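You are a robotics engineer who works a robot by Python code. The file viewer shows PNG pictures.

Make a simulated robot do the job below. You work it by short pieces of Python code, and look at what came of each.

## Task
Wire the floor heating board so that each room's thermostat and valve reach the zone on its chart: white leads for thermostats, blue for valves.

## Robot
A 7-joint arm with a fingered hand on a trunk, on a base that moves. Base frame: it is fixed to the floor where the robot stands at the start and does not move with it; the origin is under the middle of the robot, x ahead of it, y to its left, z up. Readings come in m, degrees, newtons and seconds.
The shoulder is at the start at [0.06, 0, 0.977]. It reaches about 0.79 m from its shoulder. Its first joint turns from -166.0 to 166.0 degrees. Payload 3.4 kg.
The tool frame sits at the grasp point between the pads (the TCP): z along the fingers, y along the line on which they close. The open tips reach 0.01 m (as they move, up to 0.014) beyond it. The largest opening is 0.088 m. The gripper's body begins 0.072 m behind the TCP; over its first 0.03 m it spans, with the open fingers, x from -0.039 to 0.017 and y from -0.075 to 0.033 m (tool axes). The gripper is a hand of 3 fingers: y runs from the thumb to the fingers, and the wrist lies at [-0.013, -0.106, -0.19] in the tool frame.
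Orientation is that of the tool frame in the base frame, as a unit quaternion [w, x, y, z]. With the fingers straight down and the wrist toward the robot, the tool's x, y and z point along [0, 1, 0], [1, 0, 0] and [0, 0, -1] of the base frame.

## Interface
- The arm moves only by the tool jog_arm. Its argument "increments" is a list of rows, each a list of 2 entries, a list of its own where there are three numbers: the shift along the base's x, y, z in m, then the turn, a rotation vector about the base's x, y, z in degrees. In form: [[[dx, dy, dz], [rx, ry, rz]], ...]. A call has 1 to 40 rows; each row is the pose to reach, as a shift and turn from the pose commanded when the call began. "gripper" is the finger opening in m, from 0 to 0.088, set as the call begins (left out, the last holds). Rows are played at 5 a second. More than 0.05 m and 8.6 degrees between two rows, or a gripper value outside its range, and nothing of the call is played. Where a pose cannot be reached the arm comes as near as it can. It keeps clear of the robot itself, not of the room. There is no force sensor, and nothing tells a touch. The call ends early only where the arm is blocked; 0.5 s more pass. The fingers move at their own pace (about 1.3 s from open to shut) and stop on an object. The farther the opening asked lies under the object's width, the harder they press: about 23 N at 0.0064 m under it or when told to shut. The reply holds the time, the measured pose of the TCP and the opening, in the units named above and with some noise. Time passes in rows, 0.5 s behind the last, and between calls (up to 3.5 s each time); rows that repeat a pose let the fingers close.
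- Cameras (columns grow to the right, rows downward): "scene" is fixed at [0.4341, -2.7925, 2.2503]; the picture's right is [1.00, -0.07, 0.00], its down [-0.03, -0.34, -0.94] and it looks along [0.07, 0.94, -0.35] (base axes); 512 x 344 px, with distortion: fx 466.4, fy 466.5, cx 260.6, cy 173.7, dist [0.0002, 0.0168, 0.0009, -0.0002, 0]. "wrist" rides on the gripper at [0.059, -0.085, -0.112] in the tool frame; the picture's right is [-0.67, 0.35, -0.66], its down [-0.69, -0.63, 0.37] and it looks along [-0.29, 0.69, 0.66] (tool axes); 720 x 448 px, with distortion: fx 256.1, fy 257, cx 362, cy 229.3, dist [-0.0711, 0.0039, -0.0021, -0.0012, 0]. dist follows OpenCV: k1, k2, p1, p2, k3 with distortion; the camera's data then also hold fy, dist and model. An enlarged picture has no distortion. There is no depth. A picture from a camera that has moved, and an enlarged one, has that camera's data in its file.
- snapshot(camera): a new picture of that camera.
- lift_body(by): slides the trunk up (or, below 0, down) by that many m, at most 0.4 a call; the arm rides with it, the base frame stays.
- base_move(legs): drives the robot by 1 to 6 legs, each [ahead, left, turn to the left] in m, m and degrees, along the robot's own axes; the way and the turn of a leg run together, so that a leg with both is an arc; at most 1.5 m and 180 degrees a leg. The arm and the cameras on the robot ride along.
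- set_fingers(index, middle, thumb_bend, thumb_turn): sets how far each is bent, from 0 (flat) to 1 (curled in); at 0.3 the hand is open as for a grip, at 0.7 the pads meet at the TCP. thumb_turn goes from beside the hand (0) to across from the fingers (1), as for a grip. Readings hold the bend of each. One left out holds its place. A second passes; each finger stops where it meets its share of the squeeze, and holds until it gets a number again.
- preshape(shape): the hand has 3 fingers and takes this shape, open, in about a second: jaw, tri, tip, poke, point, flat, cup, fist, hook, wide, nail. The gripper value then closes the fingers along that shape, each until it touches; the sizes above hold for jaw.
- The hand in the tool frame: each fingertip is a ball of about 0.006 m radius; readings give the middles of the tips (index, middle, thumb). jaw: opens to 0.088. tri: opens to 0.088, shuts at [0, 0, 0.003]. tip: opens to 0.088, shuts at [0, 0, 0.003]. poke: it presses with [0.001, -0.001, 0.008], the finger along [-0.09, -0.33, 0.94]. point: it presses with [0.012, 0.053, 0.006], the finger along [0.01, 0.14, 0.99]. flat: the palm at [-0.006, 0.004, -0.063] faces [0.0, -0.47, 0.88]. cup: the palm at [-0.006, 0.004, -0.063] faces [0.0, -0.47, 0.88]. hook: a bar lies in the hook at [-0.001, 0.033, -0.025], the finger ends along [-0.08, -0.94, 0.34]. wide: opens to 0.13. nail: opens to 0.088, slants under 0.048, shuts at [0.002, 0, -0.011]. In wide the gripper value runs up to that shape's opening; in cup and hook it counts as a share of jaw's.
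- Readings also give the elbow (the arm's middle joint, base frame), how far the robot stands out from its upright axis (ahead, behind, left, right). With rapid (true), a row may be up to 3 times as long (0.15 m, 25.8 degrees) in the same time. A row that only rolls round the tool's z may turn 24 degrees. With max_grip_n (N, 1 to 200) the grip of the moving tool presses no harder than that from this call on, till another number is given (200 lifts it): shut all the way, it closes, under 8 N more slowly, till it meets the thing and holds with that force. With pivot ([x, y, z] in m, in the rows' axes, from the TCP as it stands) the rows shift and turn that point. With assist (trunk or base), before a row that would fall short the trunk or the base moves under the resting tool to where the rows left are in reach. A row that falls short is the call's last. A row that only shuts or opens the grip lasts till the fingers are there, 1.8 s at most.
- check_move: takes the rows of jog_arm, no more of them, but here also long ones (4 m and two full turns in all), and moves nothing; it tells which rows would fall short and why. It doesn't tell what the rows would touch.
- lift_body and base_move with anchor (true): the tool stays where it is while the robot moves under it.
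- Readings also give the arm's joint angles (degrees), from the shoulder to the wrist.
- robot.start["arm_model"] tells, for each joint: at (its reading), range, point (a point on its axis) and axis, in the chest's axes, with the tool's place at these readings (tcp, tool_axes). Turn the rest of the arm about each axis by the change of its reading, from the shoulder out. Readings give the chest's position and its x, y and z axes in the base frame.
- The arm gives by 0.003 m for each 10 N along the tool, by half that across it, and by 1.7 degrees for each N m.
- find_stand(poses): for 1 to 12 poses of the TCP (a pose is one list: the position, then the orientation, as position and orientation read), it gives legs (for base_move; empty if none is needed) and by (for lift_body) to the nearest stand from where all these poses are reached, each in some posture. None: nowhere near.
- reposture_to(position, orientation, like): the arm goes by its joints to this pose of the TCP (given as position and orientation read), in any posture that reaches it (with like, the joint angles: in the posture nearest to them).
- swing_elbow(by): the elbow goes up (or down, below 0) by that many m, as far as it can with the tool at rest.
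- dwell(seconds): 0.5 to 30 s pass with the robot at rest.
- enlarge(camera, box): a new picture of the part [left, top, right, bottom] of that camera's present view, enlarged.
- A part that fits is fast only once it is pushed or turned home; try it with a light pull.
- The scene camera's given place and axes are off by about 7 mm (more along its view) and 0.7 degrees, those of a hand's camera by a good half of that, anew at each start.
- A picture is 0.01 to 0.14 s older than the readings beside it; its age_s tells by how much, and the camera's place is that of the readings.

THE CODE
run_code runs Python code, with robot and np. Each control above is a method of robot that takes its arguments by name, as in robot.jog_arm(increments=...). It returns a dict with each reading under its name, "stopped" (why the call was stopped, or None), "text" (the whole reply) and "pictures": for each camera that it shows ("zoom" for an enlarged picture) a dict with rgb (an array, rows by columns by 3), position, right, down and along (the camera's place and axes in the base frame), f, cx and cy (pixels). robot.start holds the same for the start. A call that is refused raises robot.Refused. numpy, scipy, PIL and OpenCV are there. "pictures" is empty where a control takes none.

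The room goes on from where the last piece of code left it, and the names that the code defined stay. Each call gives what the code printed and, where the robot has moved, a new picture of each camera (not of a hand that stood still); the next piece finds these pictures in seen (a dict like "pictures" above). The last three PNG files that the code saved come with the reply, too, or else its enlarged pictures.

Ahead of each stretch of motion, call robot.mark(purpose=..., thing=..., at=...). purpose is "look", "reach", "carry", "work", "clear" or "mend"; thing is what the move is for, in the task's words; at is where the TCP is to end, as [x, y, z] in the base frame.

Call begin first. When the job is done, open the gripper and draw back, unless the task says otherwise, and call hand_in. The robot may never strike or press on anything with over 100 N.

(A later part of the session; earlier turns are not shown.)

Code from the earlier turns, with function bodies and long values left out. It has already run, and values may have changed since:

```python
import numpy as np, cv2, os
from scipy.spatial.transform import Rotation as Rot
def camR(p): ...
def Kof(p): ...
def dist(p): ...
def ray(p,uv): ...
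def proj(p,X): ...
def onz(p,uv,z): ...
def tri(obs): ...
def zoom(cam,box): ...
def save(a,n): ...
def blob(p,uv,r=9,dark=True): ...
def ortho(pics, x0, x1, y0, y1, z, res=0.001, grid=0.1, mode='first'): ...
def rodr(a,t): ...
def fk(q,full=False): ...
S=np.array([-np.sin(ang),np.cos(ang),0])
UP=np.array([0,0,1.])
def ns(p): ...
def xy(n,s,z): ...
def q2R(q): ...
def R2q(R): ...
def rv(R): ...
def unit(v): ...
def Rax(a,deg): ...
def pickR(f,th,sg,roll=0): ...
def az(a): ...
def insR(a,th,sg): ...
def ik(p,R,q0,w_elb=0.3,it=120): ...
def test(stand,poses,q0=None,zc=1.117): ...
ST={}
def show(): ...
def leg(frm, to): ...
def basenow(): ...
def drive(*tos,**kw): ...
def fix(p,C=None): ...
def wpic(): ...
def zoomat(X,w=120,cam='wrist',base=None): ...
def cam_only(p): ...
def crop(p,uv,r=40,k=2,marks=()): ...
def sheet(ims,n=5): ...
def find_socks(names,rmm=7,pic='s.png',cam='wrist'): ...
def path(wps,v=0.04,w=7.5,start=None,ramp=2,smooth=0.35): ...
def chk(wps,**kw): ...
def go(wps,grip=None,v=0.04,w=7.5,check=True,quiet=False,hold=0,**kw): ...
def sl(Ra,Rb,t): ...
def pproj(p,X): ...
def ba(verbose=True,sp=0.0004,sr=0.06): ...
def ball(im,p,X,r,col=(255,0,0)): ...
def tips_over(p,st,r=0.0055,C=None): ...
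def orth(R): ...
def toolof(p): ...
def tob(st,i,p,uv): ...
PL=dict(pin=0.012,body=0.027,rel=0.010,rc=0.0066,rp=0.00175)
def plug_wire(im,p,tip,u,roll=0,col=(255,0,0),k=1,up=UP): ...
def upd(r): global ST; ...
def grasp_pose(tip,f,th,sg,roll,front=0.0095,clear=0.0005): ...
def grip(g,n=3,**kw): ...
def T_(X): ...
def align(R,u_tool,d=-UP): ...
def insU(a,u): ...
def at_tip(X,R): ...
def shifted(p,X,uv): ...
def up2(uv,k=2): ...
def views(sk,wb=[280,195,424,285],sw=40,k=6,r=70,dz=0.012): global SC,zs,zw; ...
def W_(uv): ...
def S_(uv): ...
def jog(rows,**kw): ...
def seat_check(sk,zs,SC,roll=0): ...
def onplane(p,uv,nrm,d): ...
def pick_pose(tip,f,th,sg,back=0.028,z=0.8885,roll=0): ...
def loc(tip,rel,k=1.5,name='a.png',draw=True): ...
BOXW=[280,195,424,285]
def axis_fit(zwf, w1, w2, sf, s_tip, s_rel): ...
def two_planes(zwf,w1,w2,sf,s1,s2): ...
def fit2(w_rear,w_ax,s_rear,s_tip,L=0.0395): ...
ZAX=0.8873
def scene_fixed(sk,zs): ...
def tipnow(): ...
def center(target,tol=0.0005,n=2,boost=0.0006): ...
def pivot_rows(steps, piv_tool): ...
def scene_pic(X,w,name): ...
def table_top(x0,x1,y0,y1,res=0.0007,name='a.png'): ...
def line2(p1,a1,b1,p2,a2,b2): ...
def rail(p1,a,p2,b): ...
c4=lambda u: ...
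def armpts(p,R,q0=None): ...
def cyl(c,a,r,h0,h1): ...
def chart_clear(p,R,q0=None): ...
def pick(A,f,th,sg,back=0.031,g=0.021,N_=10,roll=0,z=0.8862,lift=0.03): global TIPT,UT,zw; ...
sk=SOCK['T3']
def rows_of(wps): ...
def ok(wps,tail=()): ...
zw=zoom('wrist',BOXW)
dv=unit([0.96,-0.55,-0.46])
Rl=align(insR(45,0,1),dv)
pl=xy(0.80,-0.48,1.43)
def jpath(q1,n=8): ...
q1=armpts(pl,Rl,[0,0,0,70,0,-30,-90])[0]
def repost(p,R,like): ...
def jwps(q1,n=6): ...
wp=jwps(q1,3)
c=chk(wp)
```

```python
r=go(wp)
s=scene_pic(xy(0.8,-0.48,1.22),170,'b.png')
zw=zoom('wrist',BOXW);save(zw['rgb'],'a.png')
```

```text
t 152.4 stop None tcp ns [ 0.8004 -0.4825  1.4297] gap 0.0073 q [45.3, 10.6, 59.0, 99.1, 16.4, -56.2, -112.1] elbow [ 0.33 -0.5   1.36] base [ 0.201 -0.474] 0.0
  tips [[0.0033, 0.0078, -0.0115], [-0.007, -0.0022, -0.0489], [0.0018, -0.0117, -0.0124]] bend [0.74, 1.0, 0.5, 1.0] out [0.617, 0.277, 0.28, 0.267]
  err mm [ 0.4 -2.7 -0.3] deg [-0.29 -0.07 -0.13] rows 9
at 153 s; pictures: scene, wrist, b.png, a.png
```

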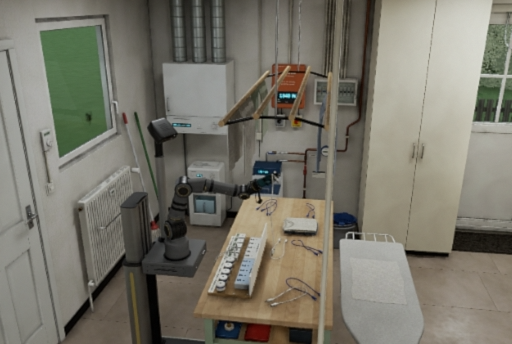

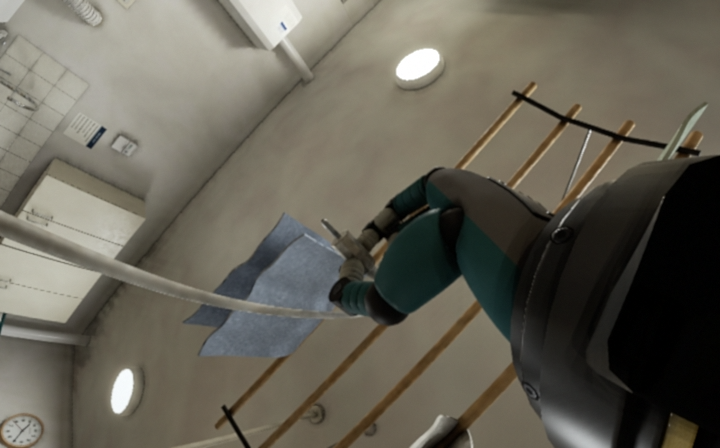

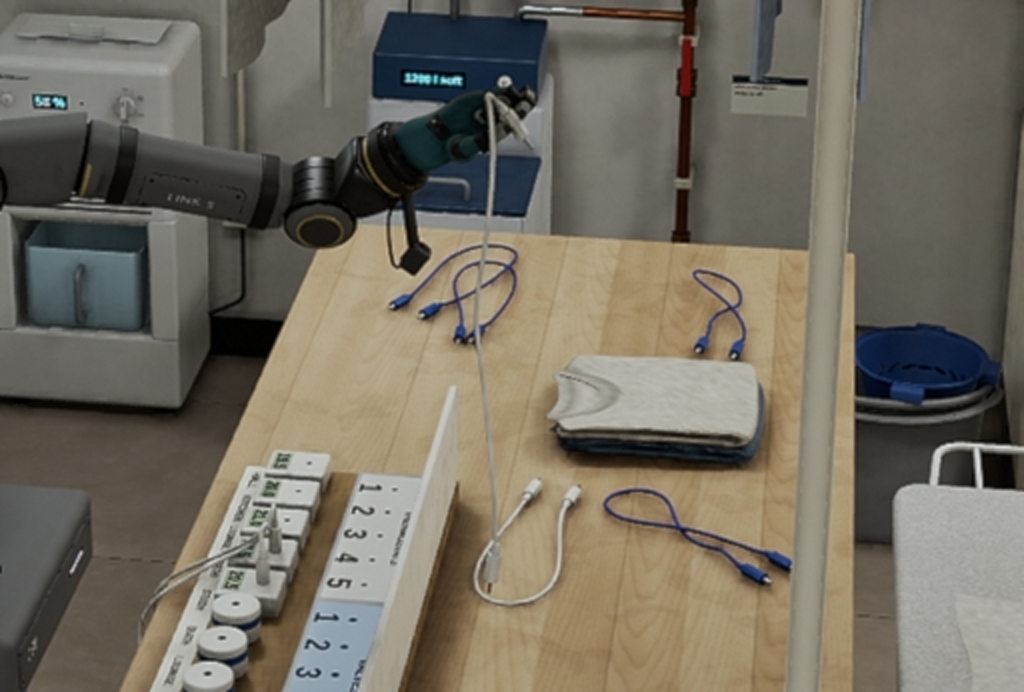

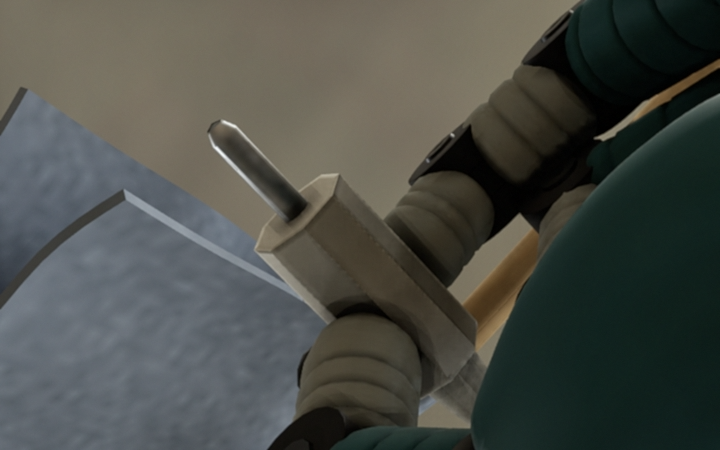

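```python
sf=fix(s);print([ns(onplane(sf,up2((490,590)),S,s_)).round(3) for s_ in(-0.49,-0.53)])
s2=zoomat(ST['p'],40,'scene');save(cv2.resize(s2['rgb'],None,fx=2,fy=2,interpolation=cv2.INTER_CUBIC),'c.png')
print(ns(tri([(fix(zw),(215,124)),(sf,up2((532,149)))])[0]),T_(tri([(fix(zw),(215,124)),(sf,up2((532,149)))])[0]))
```

```text
[array([ 0.783, -0.49 ,  0.991]), array([ 0.788, -0.53 ,  1.015])]
[ 0.8117 -0.4728  1.3993] [ 31.5  -0.8 -12.4]
at 156 s; pictures: c.png
```

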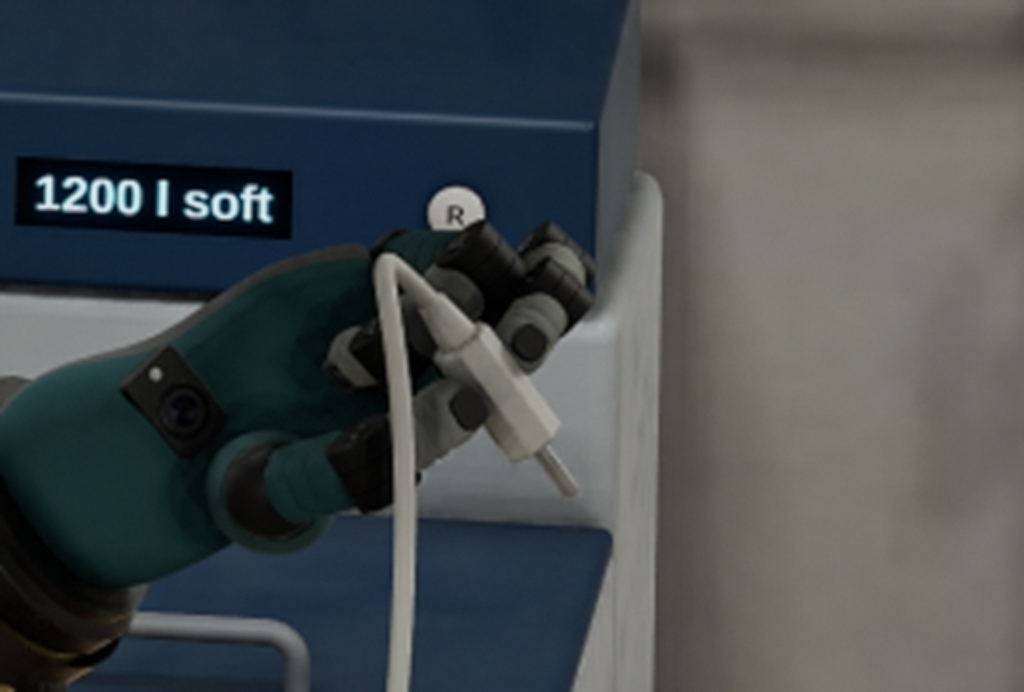

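```python
r=go([(xy(0.785,-0.482,1.46),ST['R']),(xy(0.72,-0.48,1.465),ST['R'])],v=0.03)
r=drive((-0.11,-0.40,0),(-0.12,-0.24,0))
TIPT=np.array([0.0315,-0.0008,-0.0124]);UT=unit([0.998,0.04,-0.04])
Ri=insU(52,unit([0.99,0.04,0.06]));Rm=sl(ST['R'],Ri,0.55)
wp=[(xy(0.43,-0.255,1.22),sl(ST['R'],Ri,0.3)),(at_tip(xy(0.49,-0.265,1.02),Rm),Rm),(at_tip(sk+[0,0,0.018],Ri),Ri)]
c=chk(wp,v=0.035)
if c['text'].startswith('every'):
    r=go(wp,v=0.035,hold=2);views(sk,dz=0.022)
    s=scene_pic(ST['p']+[-0.05,0,-0.04],110,'c.png')
```

```text
t 161.5 stop None tcp ns [ 0.7199 -0.481   1.4665] gap 0.0072 q [49.6, -20.7, 48.9, 111.9, 22.6, -43.9, -89.4] elbow [ 0.23 -0.4   1.37] base [ 0.201 -0.474] 0.0
  tips [[0.0034, 0.0081, -0.0098], [-0.007, -0.0022, -0.0489], [0.001, -0.0108, -0.0131]] bend [0.74, 1.0, 0.5, 1.0] out [0.536, 0.277, 0.28, 0.267]
  err mm [-0.1 -1.   1.5] deg [0.02 0.1  0.06] rows 6
t 165.0 stop None tcp ns [ 0.4001 -0.2404  1.4653] gap 0.0074 q [49.7, -20.7, 48.9, 111.9, 22.8, -43.9, -89.6] elbow [-0.09 -0.17  1.37] base [-0.122 -0.235] 0.3
  tips [[0.0034, 0.0081, -0.0098], [-0.007, -0.0022, -0.0489], [0.0018, -0.0121, -0.0122]] bend [0.74, 1.0, 0.5, 1.0] out [0.536, 0.273, 0.263, 0.279]
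18 every row is in reach
fingertips at the last pose, as now bent (base frame): [[0.503, -0.385, 0.971], [0.478, -0.354, 0.984], [0.484, -0.392, 0.973]]
t 169.5 stop None tcp ns [ 0.5734 -0.2837  0.9737] gap 0.0074 q [25.0, 63.3, 38.5, 90.6, 12.1, -60.6, -129.2] elbow [ 0.17 -0.32  1.21] base [-0.122 -0.235] 0.3
  tips [[0.0034, 0.0081, -0.0098], [-0.007, -0.0022, -0.0489], [0.0018, -0.0121, -0.0122]] bend [0.74, 1.0, 0.5, 1.0] out [0.715, 0.273, 0.263, 0.279]
  err mm [-0.1 -1.   1.1] deg [ 0.14 -0.08 -0.1 ] rows 20
sock in wrist pic [150.127   -0.8068] in scene pic [421.2729 679.0212]
at 170 s; pictures: scene, wrist, a.png, b.png, c.png
```

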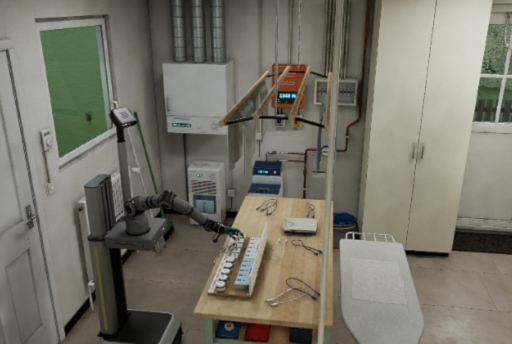

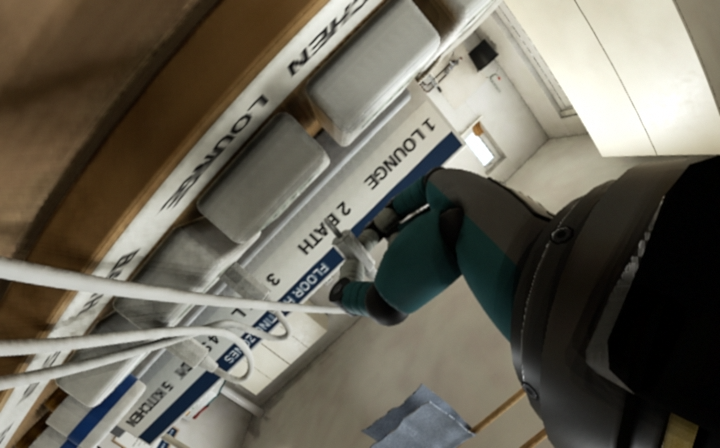

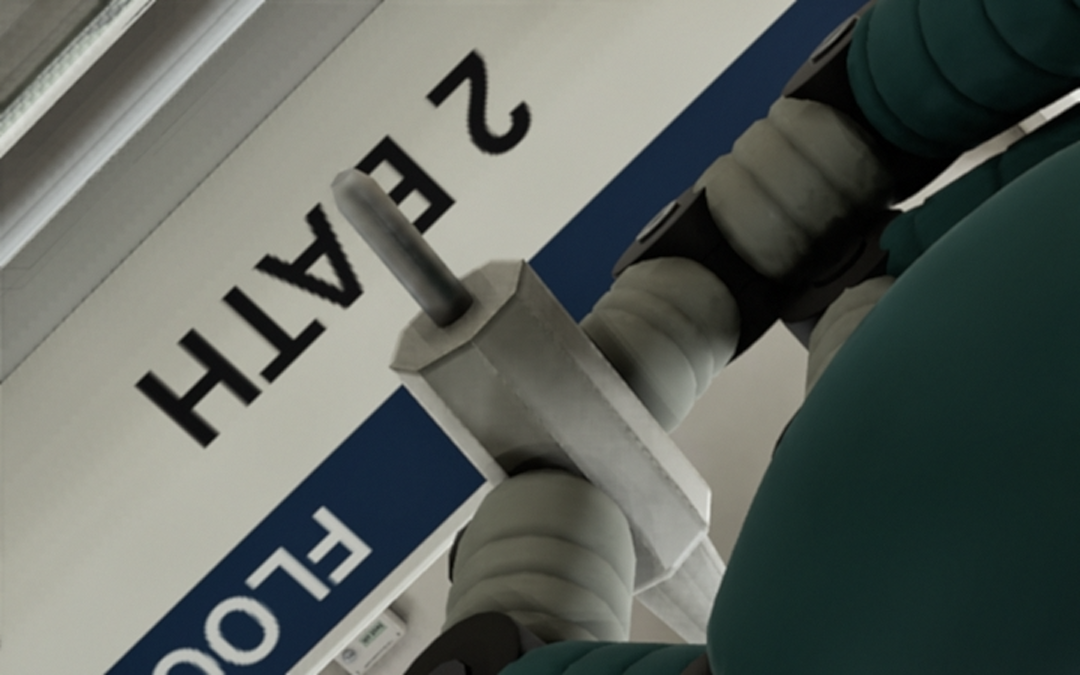

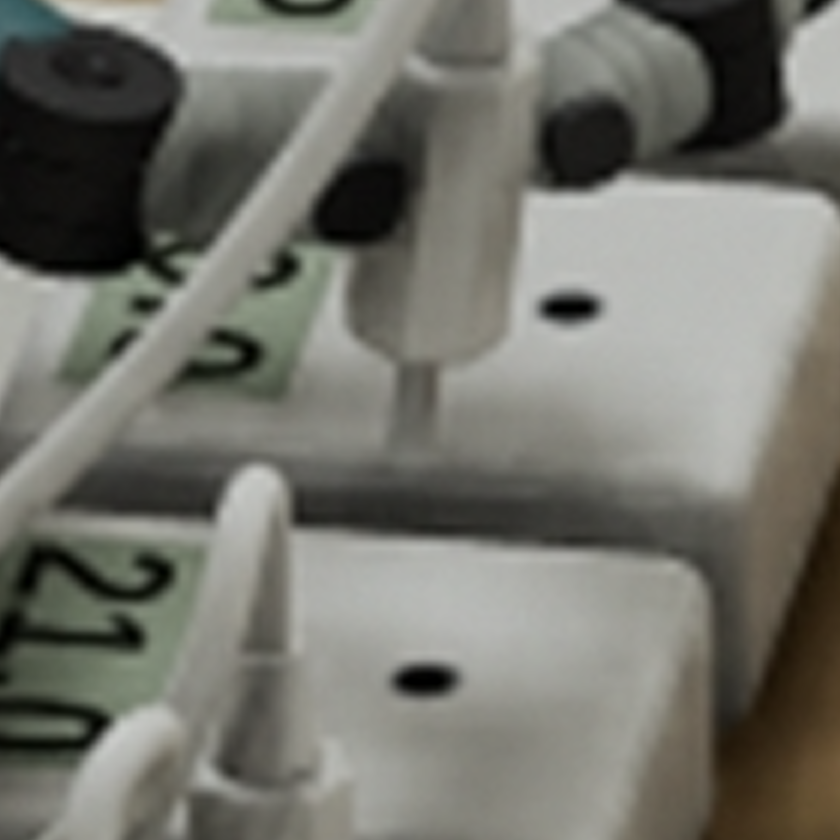

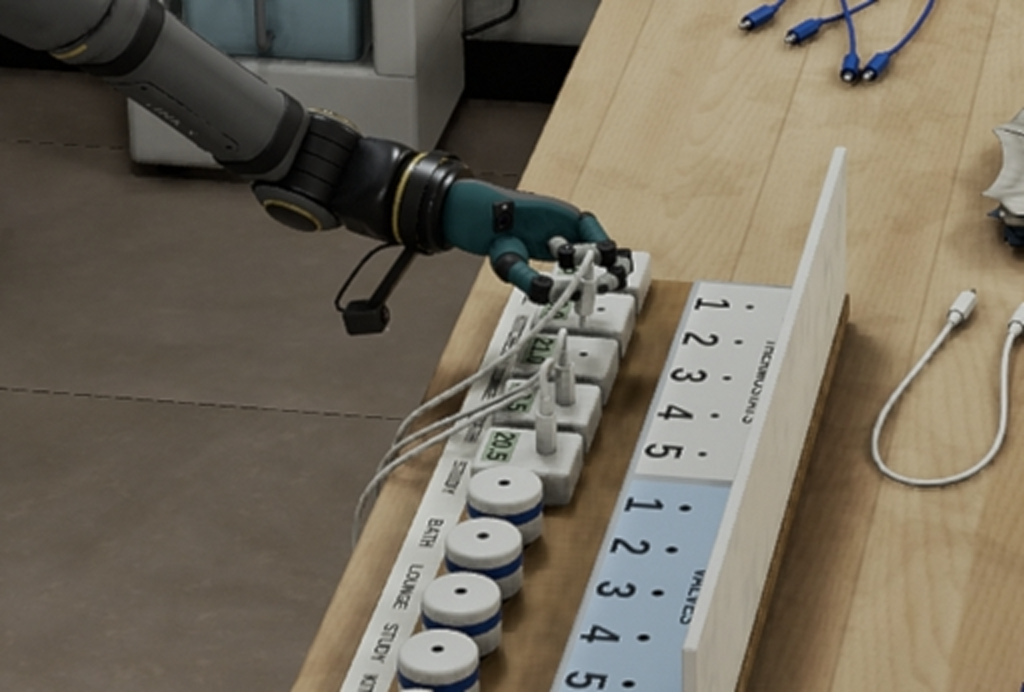

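```python
def fit1(w_tip,w_rear,s_tip,s_rear):
    global TIPT,UT
    ST['p'],ST['R']=toolof(zw)
    zwf=fix(zw);sf=scene_fixed(sk,zs);Rr,e=tri([(zwf,W_(w_rear)),(sf,S_(s_rear))]);T,e2=tri([(zwf,W_(w_tip)),(sf,S_(s_tip))])
    u=unit(T-Rr);UT=ST['R'].T@u;TIPT=ST['R'].T@(T-ST['p'])
    print('e',round(e[0]*1e3,2),round(e2[0]*1e3,2),'len',round(np.linalg.norm(T-Rr)*1e3,1),'u ns',ns(u),'u tool',UT,'tip tool',T_(T),'tip-sock',(ns(T-sk)*1000).round(1),'rear tool',T_(Rr))
    im=cv2.resize(zw['rgb'],None,fx=1.5,fy=1.5,interpolation=cv2.INTER_CUBIC);save(plug_wire(im,zwf,T,u,0,k=1.5),'a.png');return T,u
print(np.array(S_((425,680)))-proj(fix(zs),sk)[0])
T,u=fit1((342,178),(655,535),(409,462),(458,55))
```

```text
[0.6212 0.1631]
e 0.66 0.09 len 38.4 u ns [-0.1272  0.115  -0.9852] u tool [ 0.9942  0.0077 -0.1074] tip tool [ 32.3  -0.7 -14. ] tip-sock [-1.1  0.4 18.5] rear tool [-5.9 -1.  -9.9]
at 170 s; pictures: a.png
```

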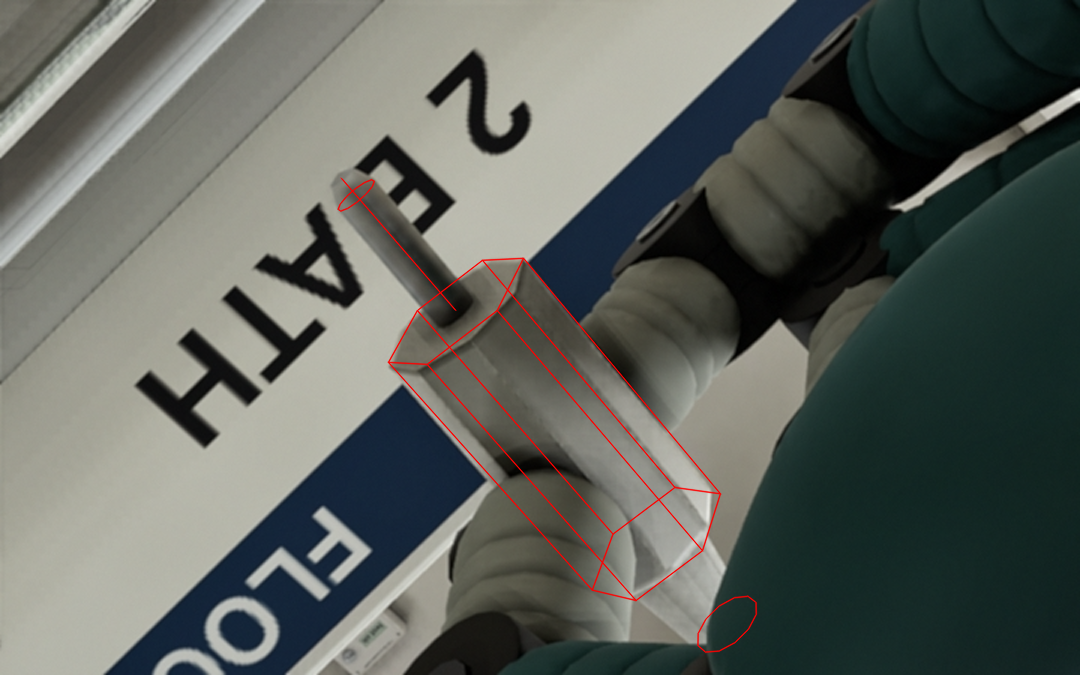

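```python
Ri=sl(ST['R'],align(ST['R'],UT),0.55)
r=go([(at_tip(sk+[0,0,0.013],Ri),Ri),(at_tip(sk+[0,0,0.003],Ri),Ri)],v=0.006,w=3)
print('tip-sock',(ns(tipnow()-sk)*1000).round(1));views(sk,dz=0.015)
```

```text
t 175.3 stop None tcp ns [ 0.5718 -0.2814  0.9586] gap 0.0074 q [22.2, 67.5, 35.3, 88.4, 7.2, -66.8, -127.7] elbow [ 0.18 -0.31  1.19] base [-0.122 -0.235] 0.3
  tips [[0.0038, 0.0083, -0.0112], [-0.007, -0.0022, -0.0489], [0.0018, -0.0121, -0.0122]] bend [0.74, 1.0, 0.5, 1.0] out [0.714, 0.273, 0.263, 0.279]
  err mm [-0.4  0.7 -1. ] deg [-0.08  0.19 -0.04] rows 6
tip-sock [-0.4  0.6  2. ]
sock in wrist pic [315.4427 161.8488] in scene pic [421.2729 595.6212]
at 175 s; pictures: scene, wrist, a.png, b.png
```

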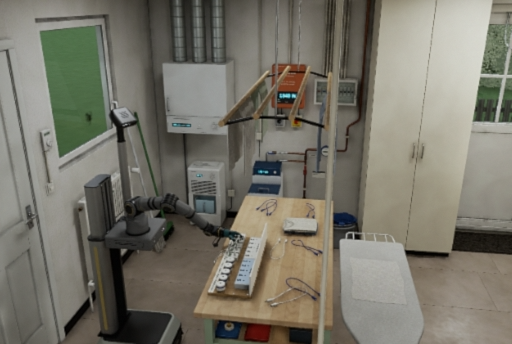

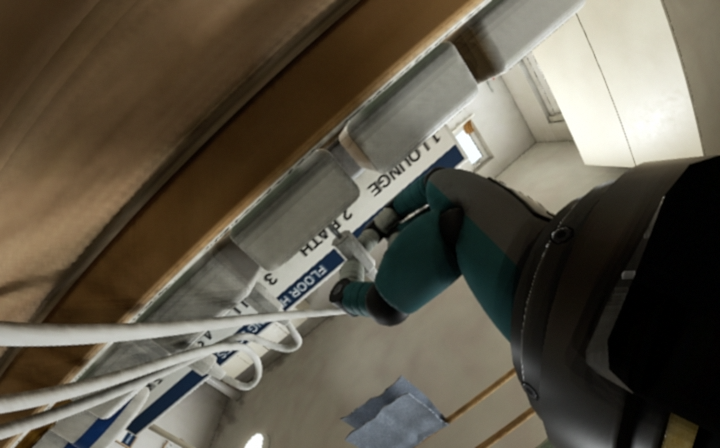

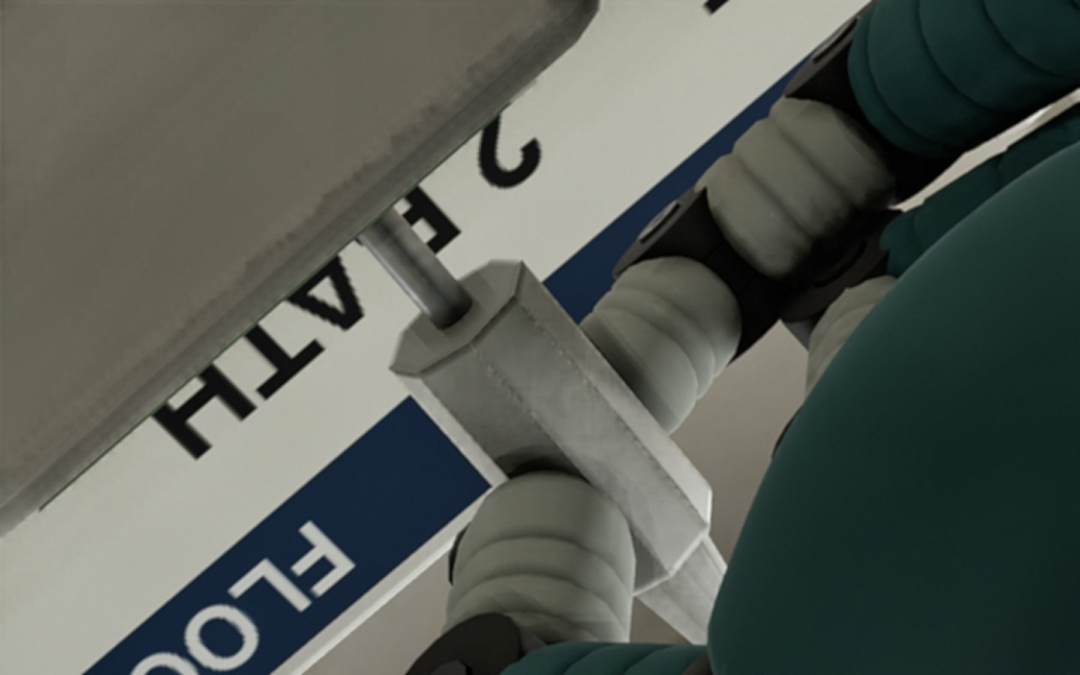

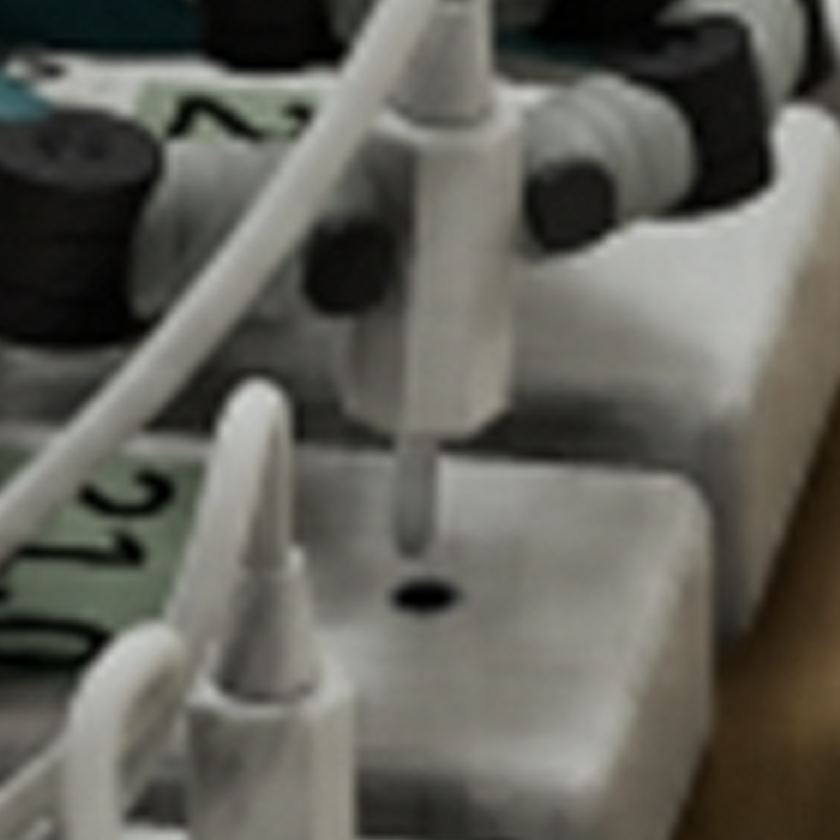

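```python
def enter(corr,depth=0.0065):
    p1=ST['p'].copy();h=(tipnow()-sk)[2];c=xy(corr[0],corr[1],0)*1e-3
    rows=[c*1.2+[0,0,-max(h-0.0015,0)],c*1.2+[0,0,-h-0.001],c+[0,0,-h-depth*0.6],c+[0,0,-h-depth]]
    upd(robot.jog_arm(increments=[[r_.tolist(),[0,0,0]] for r_ in rows]))
    short=(ST['p']-p1)[2]+h+depth;print('entered: short by mm',round(short*1e3,1),'tip-sock',(ns(tipnow()-sk)*1000).round(1));return short
def push_home(tilt,over=0.006,N_=23,pv=None):
    pv=np.array([0.003,-0.0015,-0.011]) if pv is None else pv
    T=tipnow();u=ST['R']@UT;P=ST['p']+ST['R']@pv;L=(T-P)@u;off=(T-u*L-sk)*[1,1,0]
    yax=ST['R'][:,1];yax=unit(yax*[1,1,0])*np.sign(np.cross(yax,ST['R']@[0,0,-1])[2])
    rest=PL['pin']+(T-sk)[2];tot=rest+over;p1=P.copy()
    steps=[(-off*0.6+[0,0,-0.001],yax*tilt*0.4),(-off+[0,0,-tot*0.3],yax*tilt*0.8),(-off+[0,0,-tot*0.6],yax*tilt),(-off+[0,0,-tot*0.85],yax*tilt),(-off+[0,0,-tot],yax*tilt)]
    upd(robot.jog_arm(increments=pivot_rows(steps,pv),gripper=0.0,max_grip_n=N_));show()
    print('off',(ns(off)*1e3).round(1),'rest',round(rest*1e3,1),'pinch moved',(ns(ST['p']+ST['R']@pv-p1)*1e3).round(1))
def seat_view():
    views(sk,dz=0.018);save(np.hstack([seat_check(sk,zs,SC,10)[100:780,200:650],crop(zs,SC[0],70,6)[100:780,200:650]]),'b.png')
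robot.mark(purpose='work',thing='white lead into the Lounge thermostat',at=(ST['p']-[0,0,0.016]).tolist())
sh=enter((0.9,-0.6))
if sh<0.0015: push_home(9)
seat_view()
```

```text
entered: short by mm 1.5 tip-sock [-0.1 -0.3 -5. ]
sock in wrist pic [390.7603 224.8245] in scene pic [421.2729 629.2212]
at 177 s; pictures: scene, wrist, a.png, b.png
```

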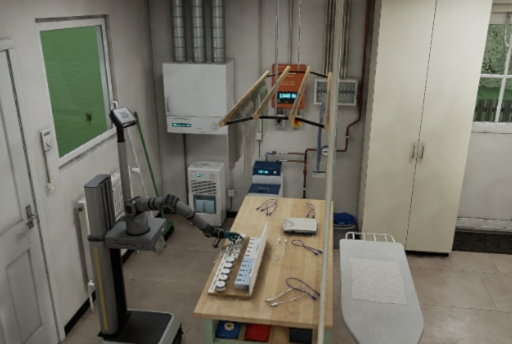

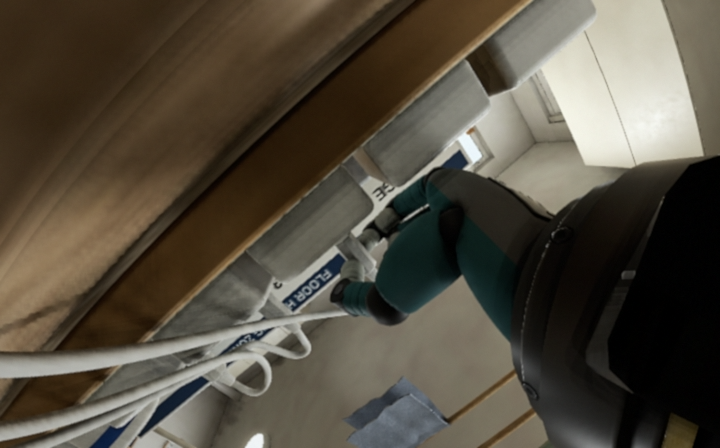

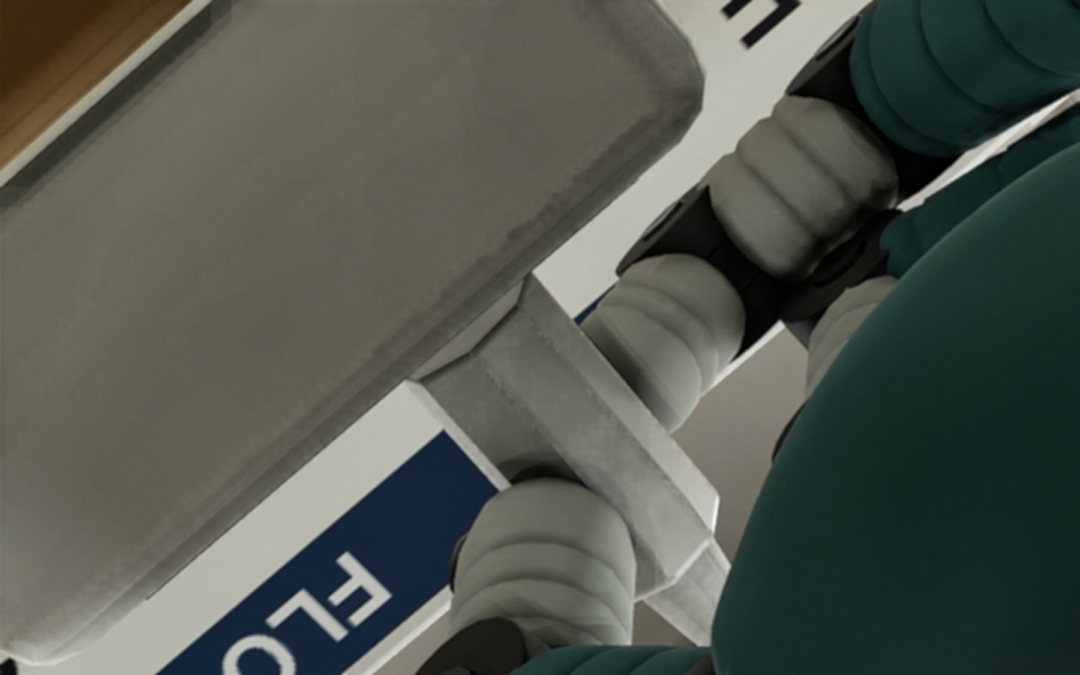

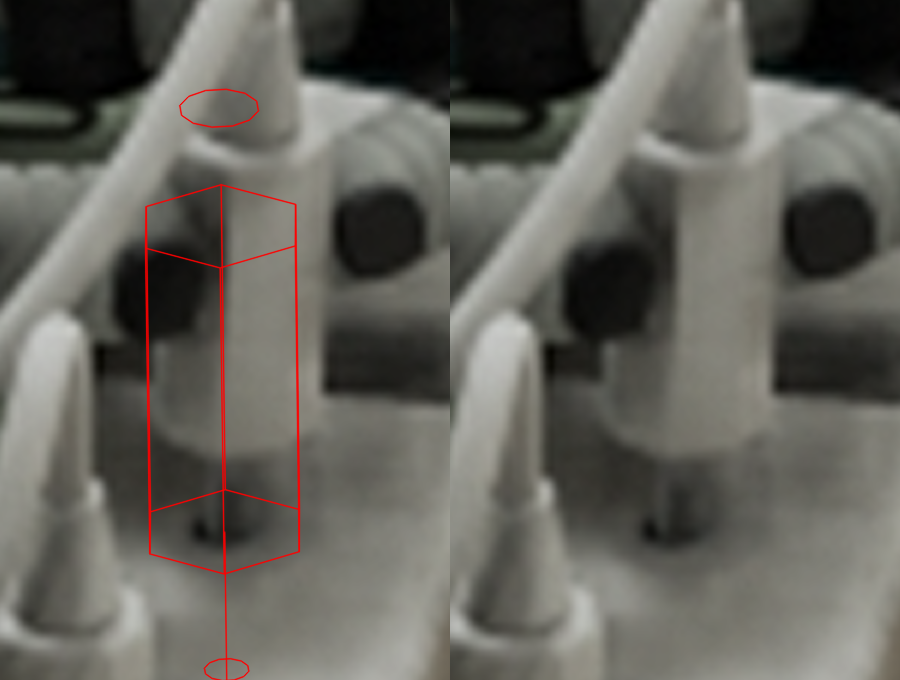

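```python
push_home(9,over=0.006)
seat_view()
```

```text
t 178.0 stop None tcp ns [ 0.5703 -0.281   0.9384] gap 0.0068 q [24.5, 67.9, 38.4, 88.4, 11.0, -60.6, -126.8] elbow [ 0.17 -0.32  1.19] base [-0.122 -0.235] 0.3
  tips [[0.0038, 0.0083, -0.0112], [-0.007, -0.0022, -0.0489], [0.0011, -0.0103, -0.0119]] bend [0.74, 1.0, 0.5, 1.0] out [0.713, 0.273, 0.263, 0.279]
off [ 1.6 -1.8  0. ] rest 8.5 pinch moved [ -2.    1.7 -11.5]
sock in wrist pic [459.0117 348.9709] in scene pic [421.2729 629.2212]
at 178 s; pictures: scene, wrist, a.png, b.png
```

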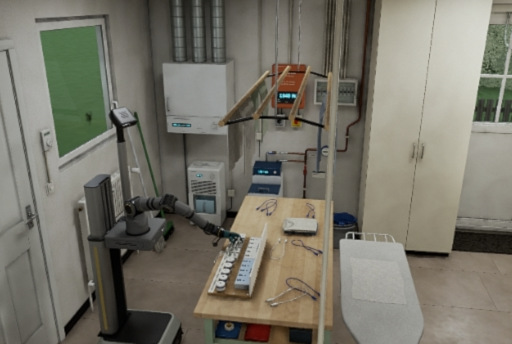

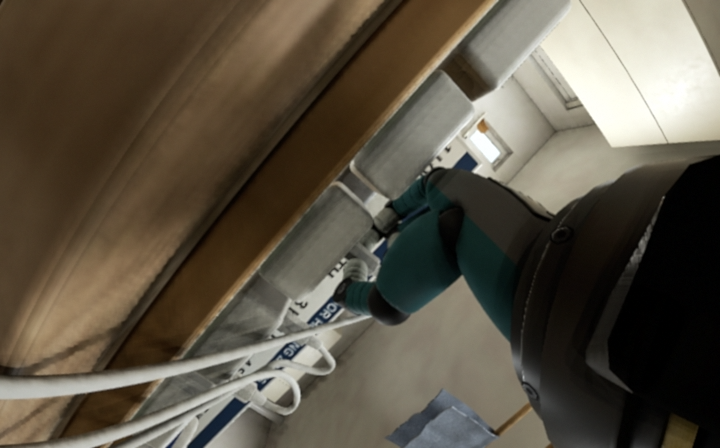

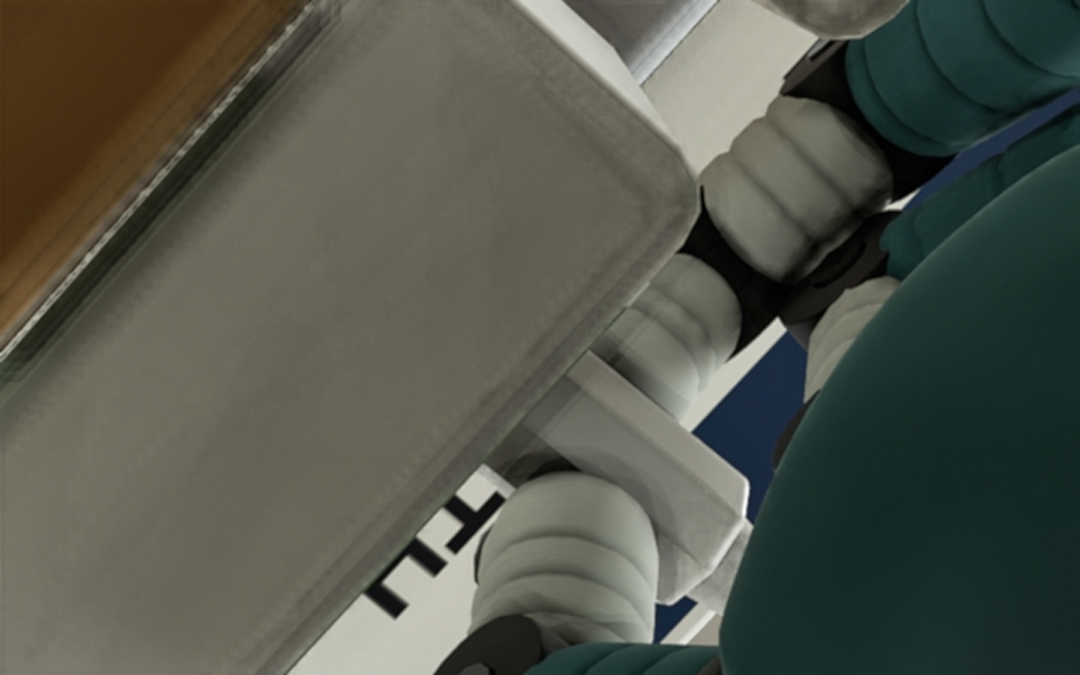

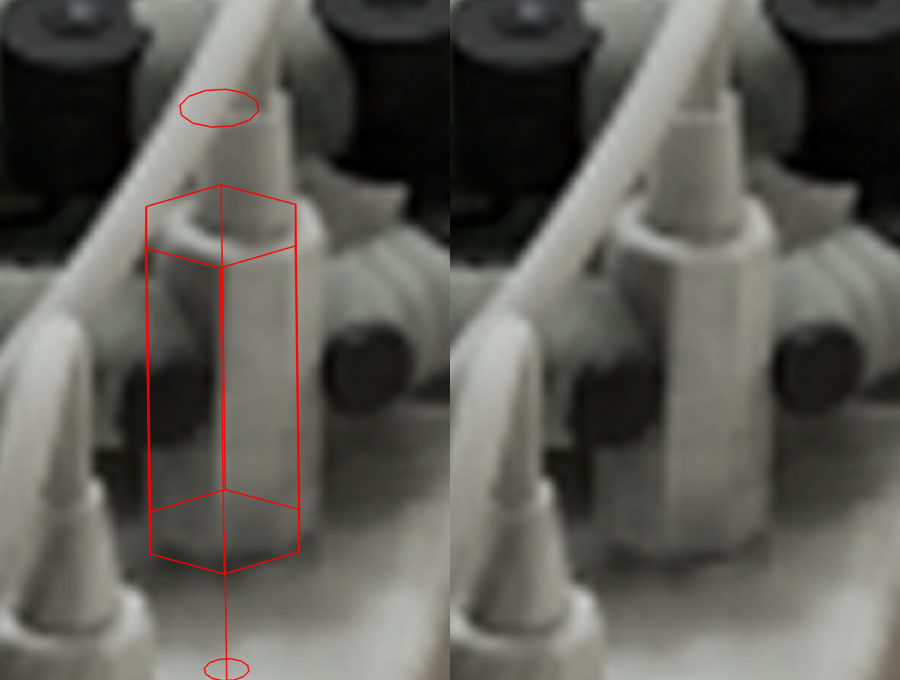

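```python
p1=ST['p'].copy()
r=jog([xy(-0.001,0,-0.002),xy(-0.0013,0,-0.004)]);print(ns(ST['p']-p1)*1e3);seat_view()
```

```text
t 178.9 stop None tcp ns [ 0.5707 -0.2821  0.9374] gap 0.0067 q [24.4, 68.2, 38.2, 88.5, 10.6, -61.0, -126.4] elbow [ 0.18 -0.32  1.18] base [-0.122 -0.235] 0.3
  tips [[0.0038, 0.0083, -0.0112], [-0.007, -0.0022, -0.0489], [-0.0006, -0.0105, -0.0117]] bend [0.74, 1.0, 0.5, 1.0] out [0.712, 0.273, 0.263, 0.279]
[ 0.3951 -1.1623 -0.9597]
sock in wrist pic [478.4937 347.7613] in scene pic [421.2729 629.2212]
at 179 s; pictures: scene, wrist, a.png, b.png
```

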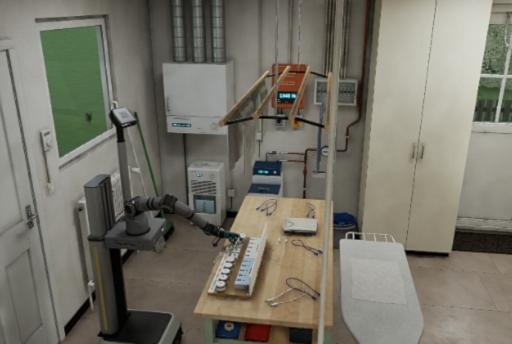

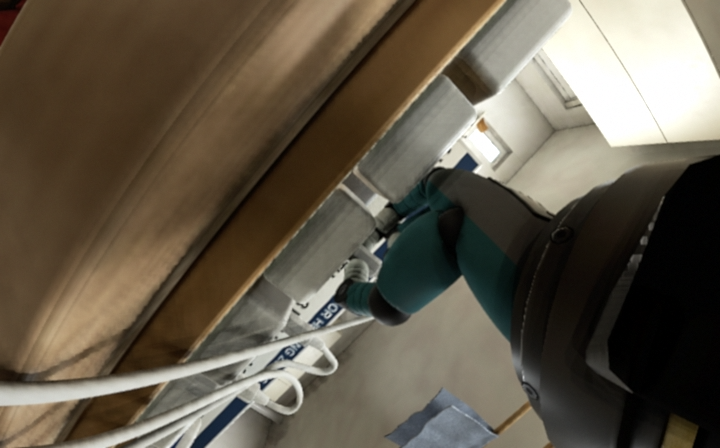

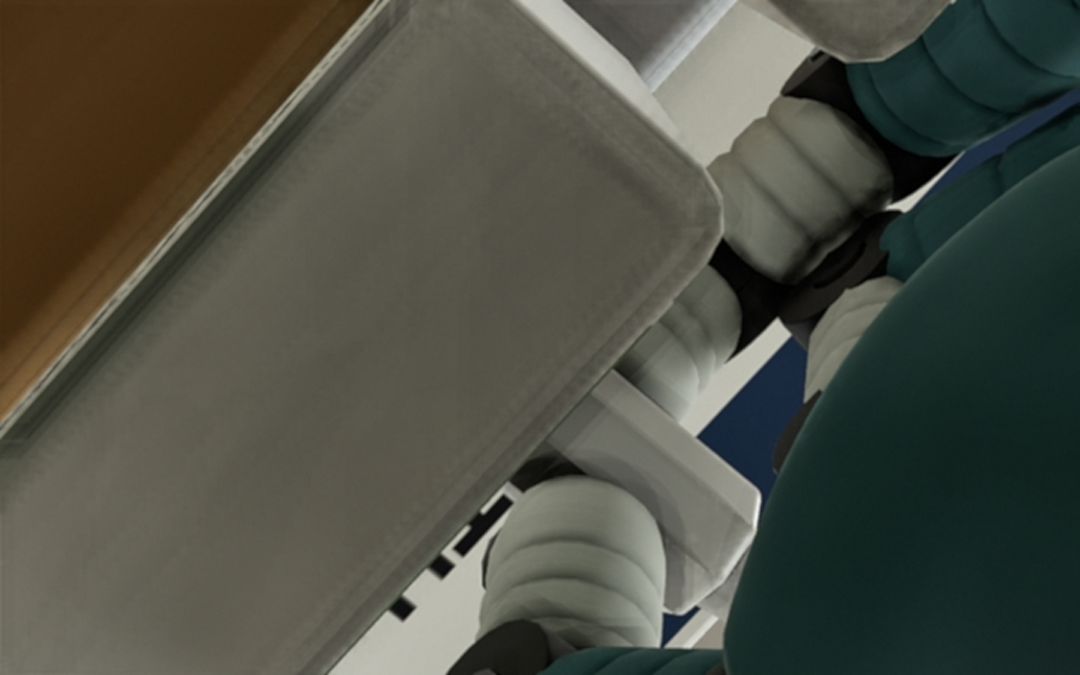

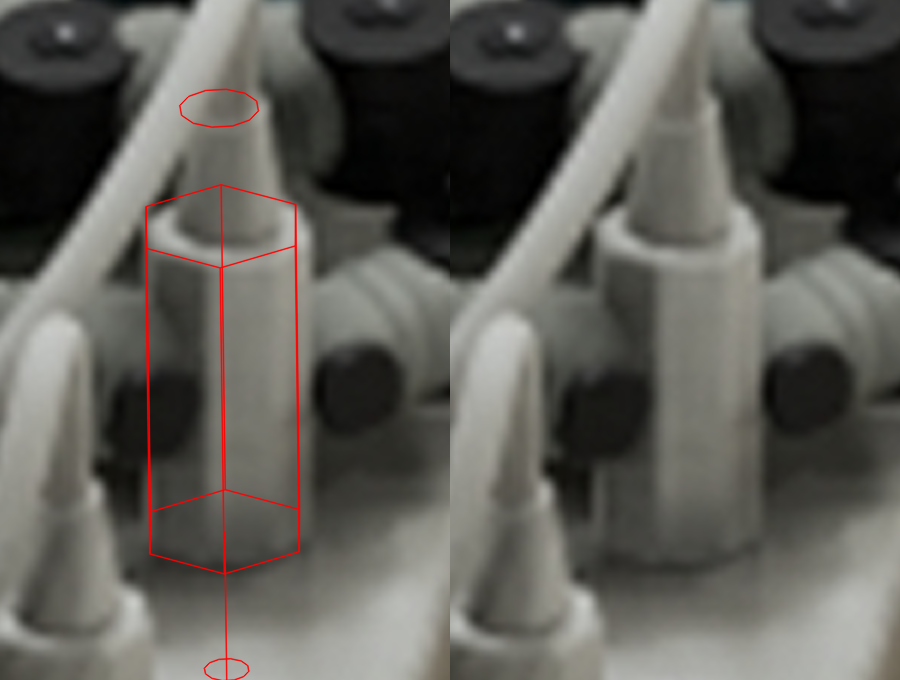

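```python
def release(hdir,relief=0.006,d=0.08,up=0.11,thing='lead'):
    robot.mark(purpose='clear',thing=thing,at=(ST['p']+az(hdir)*d+[0,0,up]).tolist())
    R0_=ST['R'];p0=ST['p'].copy()
    upd(robot.jog_arm(increments=[[[0,0,relief*0.7],[0,0,0]],[[0,0,relief],[0,0,0]]],gripper=0.022))
    return go([(ST['p']+az(hdir)*0.024+[0,0,0.010],R0_),(p0+az(hdir)*d+[0,0,up],R0_)],v=0.035)
r=release(52,thing='third white lead',up=0.15)
def sim(wps,stand=None,q0=None,zc=None,every=3,start=None,pr=True):
    # my own tracking of a path; stand=(n,s,heading) of the base
    q=np.radians(ST['joint angles'] if q0 is None else q0);b=basenow() if stand is None else stand
    Rc=Rax(UP,b[2]-12.2);pc=xy(b[0],b[1],ST['chest position'][2] if zc is None else zc)
    p_,R_=fk(q);p0,R0_=Rc@p_+pc,Rc@R_;rows=path(wps,start=(p0,R0_));Q=[]
    for i,(d,w) in enumerate(rows):
        q,e,er,ps=ik(Rc.T@(p0+d-pc),Rc.T@Rot.from_rotvec(np.radians(w)).as_matrix()@R0_,q,0,12);Q.append(np.degrees(q))
        if pr and(i%every==0 or i==len(rows)-1): print(i,np.degrees(q).round(0),'err %.3f'%e,'elb',ns(Rc@ps[3]+pc).round(2),'wr',ns(Rc@ps[5]+pc).round(2))
    return Q[-1]
tipW3=np.array([0.755,-0.249,ZAX]);fW3=unit([0.45,0.89,0])
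pg,Rg=pick_pose(tipW3,fW3,-10,1)
st=(0.16,-0.13,0)
q=sim([(xy(0.80,-0.11,1.04),sl(ST['R'],Rg,0.85)),(pg+[0,0,0.06],Rg),(pg,Rg)],st)
dv=unit([0.8,-0.55,-0.2]);Rl=align(insR(45,0,1),dv)
q=sim([(pg+[0,0,0.04],Rg),(xy(0.79,-0.08,1.15),sl(Rg,Rl,0.45)),(xy(0.72,-0.07,1.40),Rl)],st,q)
```

```text
t 181.9 stop None tcp ns [ 0.5229 -0.2209  1.0864] gap 0.0231 q [28.2, 41.9, 51.6, 106.3, 33.3, -61.3, -137.0] elbow [ 0.12 -0.3   1.29] base [-0.122 -0.235] 0.3
  tips [[0.0018, 0.0173, -0.0108], [-0.0072, -0.0031, -0.0404], [0.001, -0.018, -0.012]] bend [0.71, 0.93, 0.5, 1.0] out [0.668, 0.273, 0.263, 0.279]
  err mm [ 1.4 -1.9 -1. ] deg [-0.    0.04  0.14] rows 8
0 [  28.   42.   52.  106.   36.  -61. -137.] err 0.000 elb [ 0.4  -0.2   1.29] wr [ 0.61 -0.03  1.13]
3 [  27.   44.   57.   98.   52.  -63. -136.] err 0.000 elb [ 0.41 -0.19  1.28] wr [ 0.63 -0.01  1.16]
6 [  27.   48.   62.   89.   66.  -65. -134.] err 0.000 elb [ 0.42 -0.2   1.27] wr [ 0.65 -0.01  1.19]
9 [  28.   53.   66.   81.   78.  -67. -130.] err 0.000 elb [ 0.43 -0.2   1.26] wr [ 0.68 -0.03  1.21]
12 [  32.   59.   67.   82.   82.  -64. -119.] err 0.000 elb [ 0.43 -0.23  1.23] wr [ 0.69 -0.06  1.17]
15 [  32.   68.   61.   85.   75.  -58. -107.] err 0.000 elb [ 0.45 -0.23  1.19] wr [ 0.69 -0.07  1.08]
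16 [  31.   69.   60.   84.   73.  -57. -105.] err 0.000 elb [ 0.45 -0.23  1.19] wr [ 0.69 -0.07  1.07]
0 [  32.   68.   61.   85.   75.  -58. -107.] err 0.000 elb [ 0.45 -0.23  1.19] wr [ 0.69 -0.07  1.08]
3 [  31.   55.   64.   90.   73.  -65. -108.] err 0.000 elb [ 0.43 -0.22  1.25] wr [ 0.66 -0.03  1.16]
6 [  25.   43.   64.   91.   65.  -73. -112.] err 0.000 elb [ 0.4  -0.18  1.29] wr [0.63 0.02 1.22]
9 [  24.   32.   63.   95.   56.  -74. -118.] err 0.000 elb [ 0.37 -0.16  1.32] wr [0.6  0.04 1.26]
12 [  32.   15.   64.  103.   45.  -68. -118.] err 0.000 elb [ 0.31 -0.15  1.36] wr [0.56 0.03 1.29]
15 [  41.   -2.   63.  108.   38.  -58. -109.] err 0.000 elb [ 0.25 -0.11  1.37] wr [ 0.53 -0.    1.31]
at 182 s; pictures: scene, wrist
```

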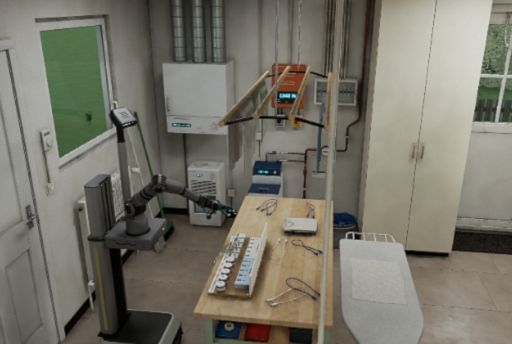

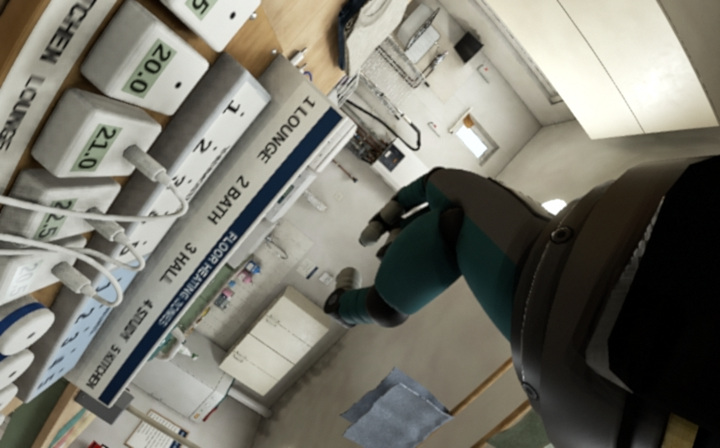

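```python
robot.mark(purpose='reach',thing='fourth white lead',at=pg.tolist())
r=drive(st)
z0=zoomat(tipW3-fW3*0.025,120);save(cv2.resize(z0['rgb'],None,fx=1.5,fy=1.5,interpolation=cv2.INTER_CUBIC),'b.png')
hp=pg+[0,0,0.06]-fW3*0.008
r=go([(xy(0.795,-0.11,1.03),sl(ST['R'],Rg,0.88)),(hp,Rg)],grip=0.021)
zw=zoomat(tipW3-fW3*0.025,120);save(cv2.resize(zw['rgb'],None,fx=1.5,fy=1.5,interpolation=cv2.INTER_CUBIC),'a.png')
```

```text
t 184.2 stop None tcp ns [ 0.7999 -0.1187  1.0853] gap 0.0231 q [28.2, 41.8, 51.6, 106.4, 33.2, -61.4, -136.9] elbow [ 0.4  -0.2   1.29] base [ 0.156 -0.132] -0.1
  tips [[0.0018, 0.0173, -0.0108], [-0.0072, -0.0031, -0.0404], [0.001, -0.018, -0.012]] bend [0.71, 0.93, 0.5, 1.0] out [0.668, 0.273, 0.278, 0.272]
t 187.6 stop None tcp ns [ 0.7789 -0.122   0.9386] gap 0.0223 q [34.3, 63.9, 65.3, 84.4, 79.5, -60.3, -112.4] elbow [ 0.43 -0.24  1.21] base [ 0.156 -0.132] -0.1
  tips [[0.0018, 0.0173, -0.0108], [-0.0072, -0.0031, -0.0404], [0.0006, -0.0169, -0.0111]] bend [0.71, 0.93, 0.5, 1.0] out [0.678, 0.273, 0.278, 0.272]
  err mm [-1.7  0.2  1.3] deg [ 0.17 -0.13  0.22] rows 15
at 188 s; pictures: scene, wrist, b.png, a.png
```

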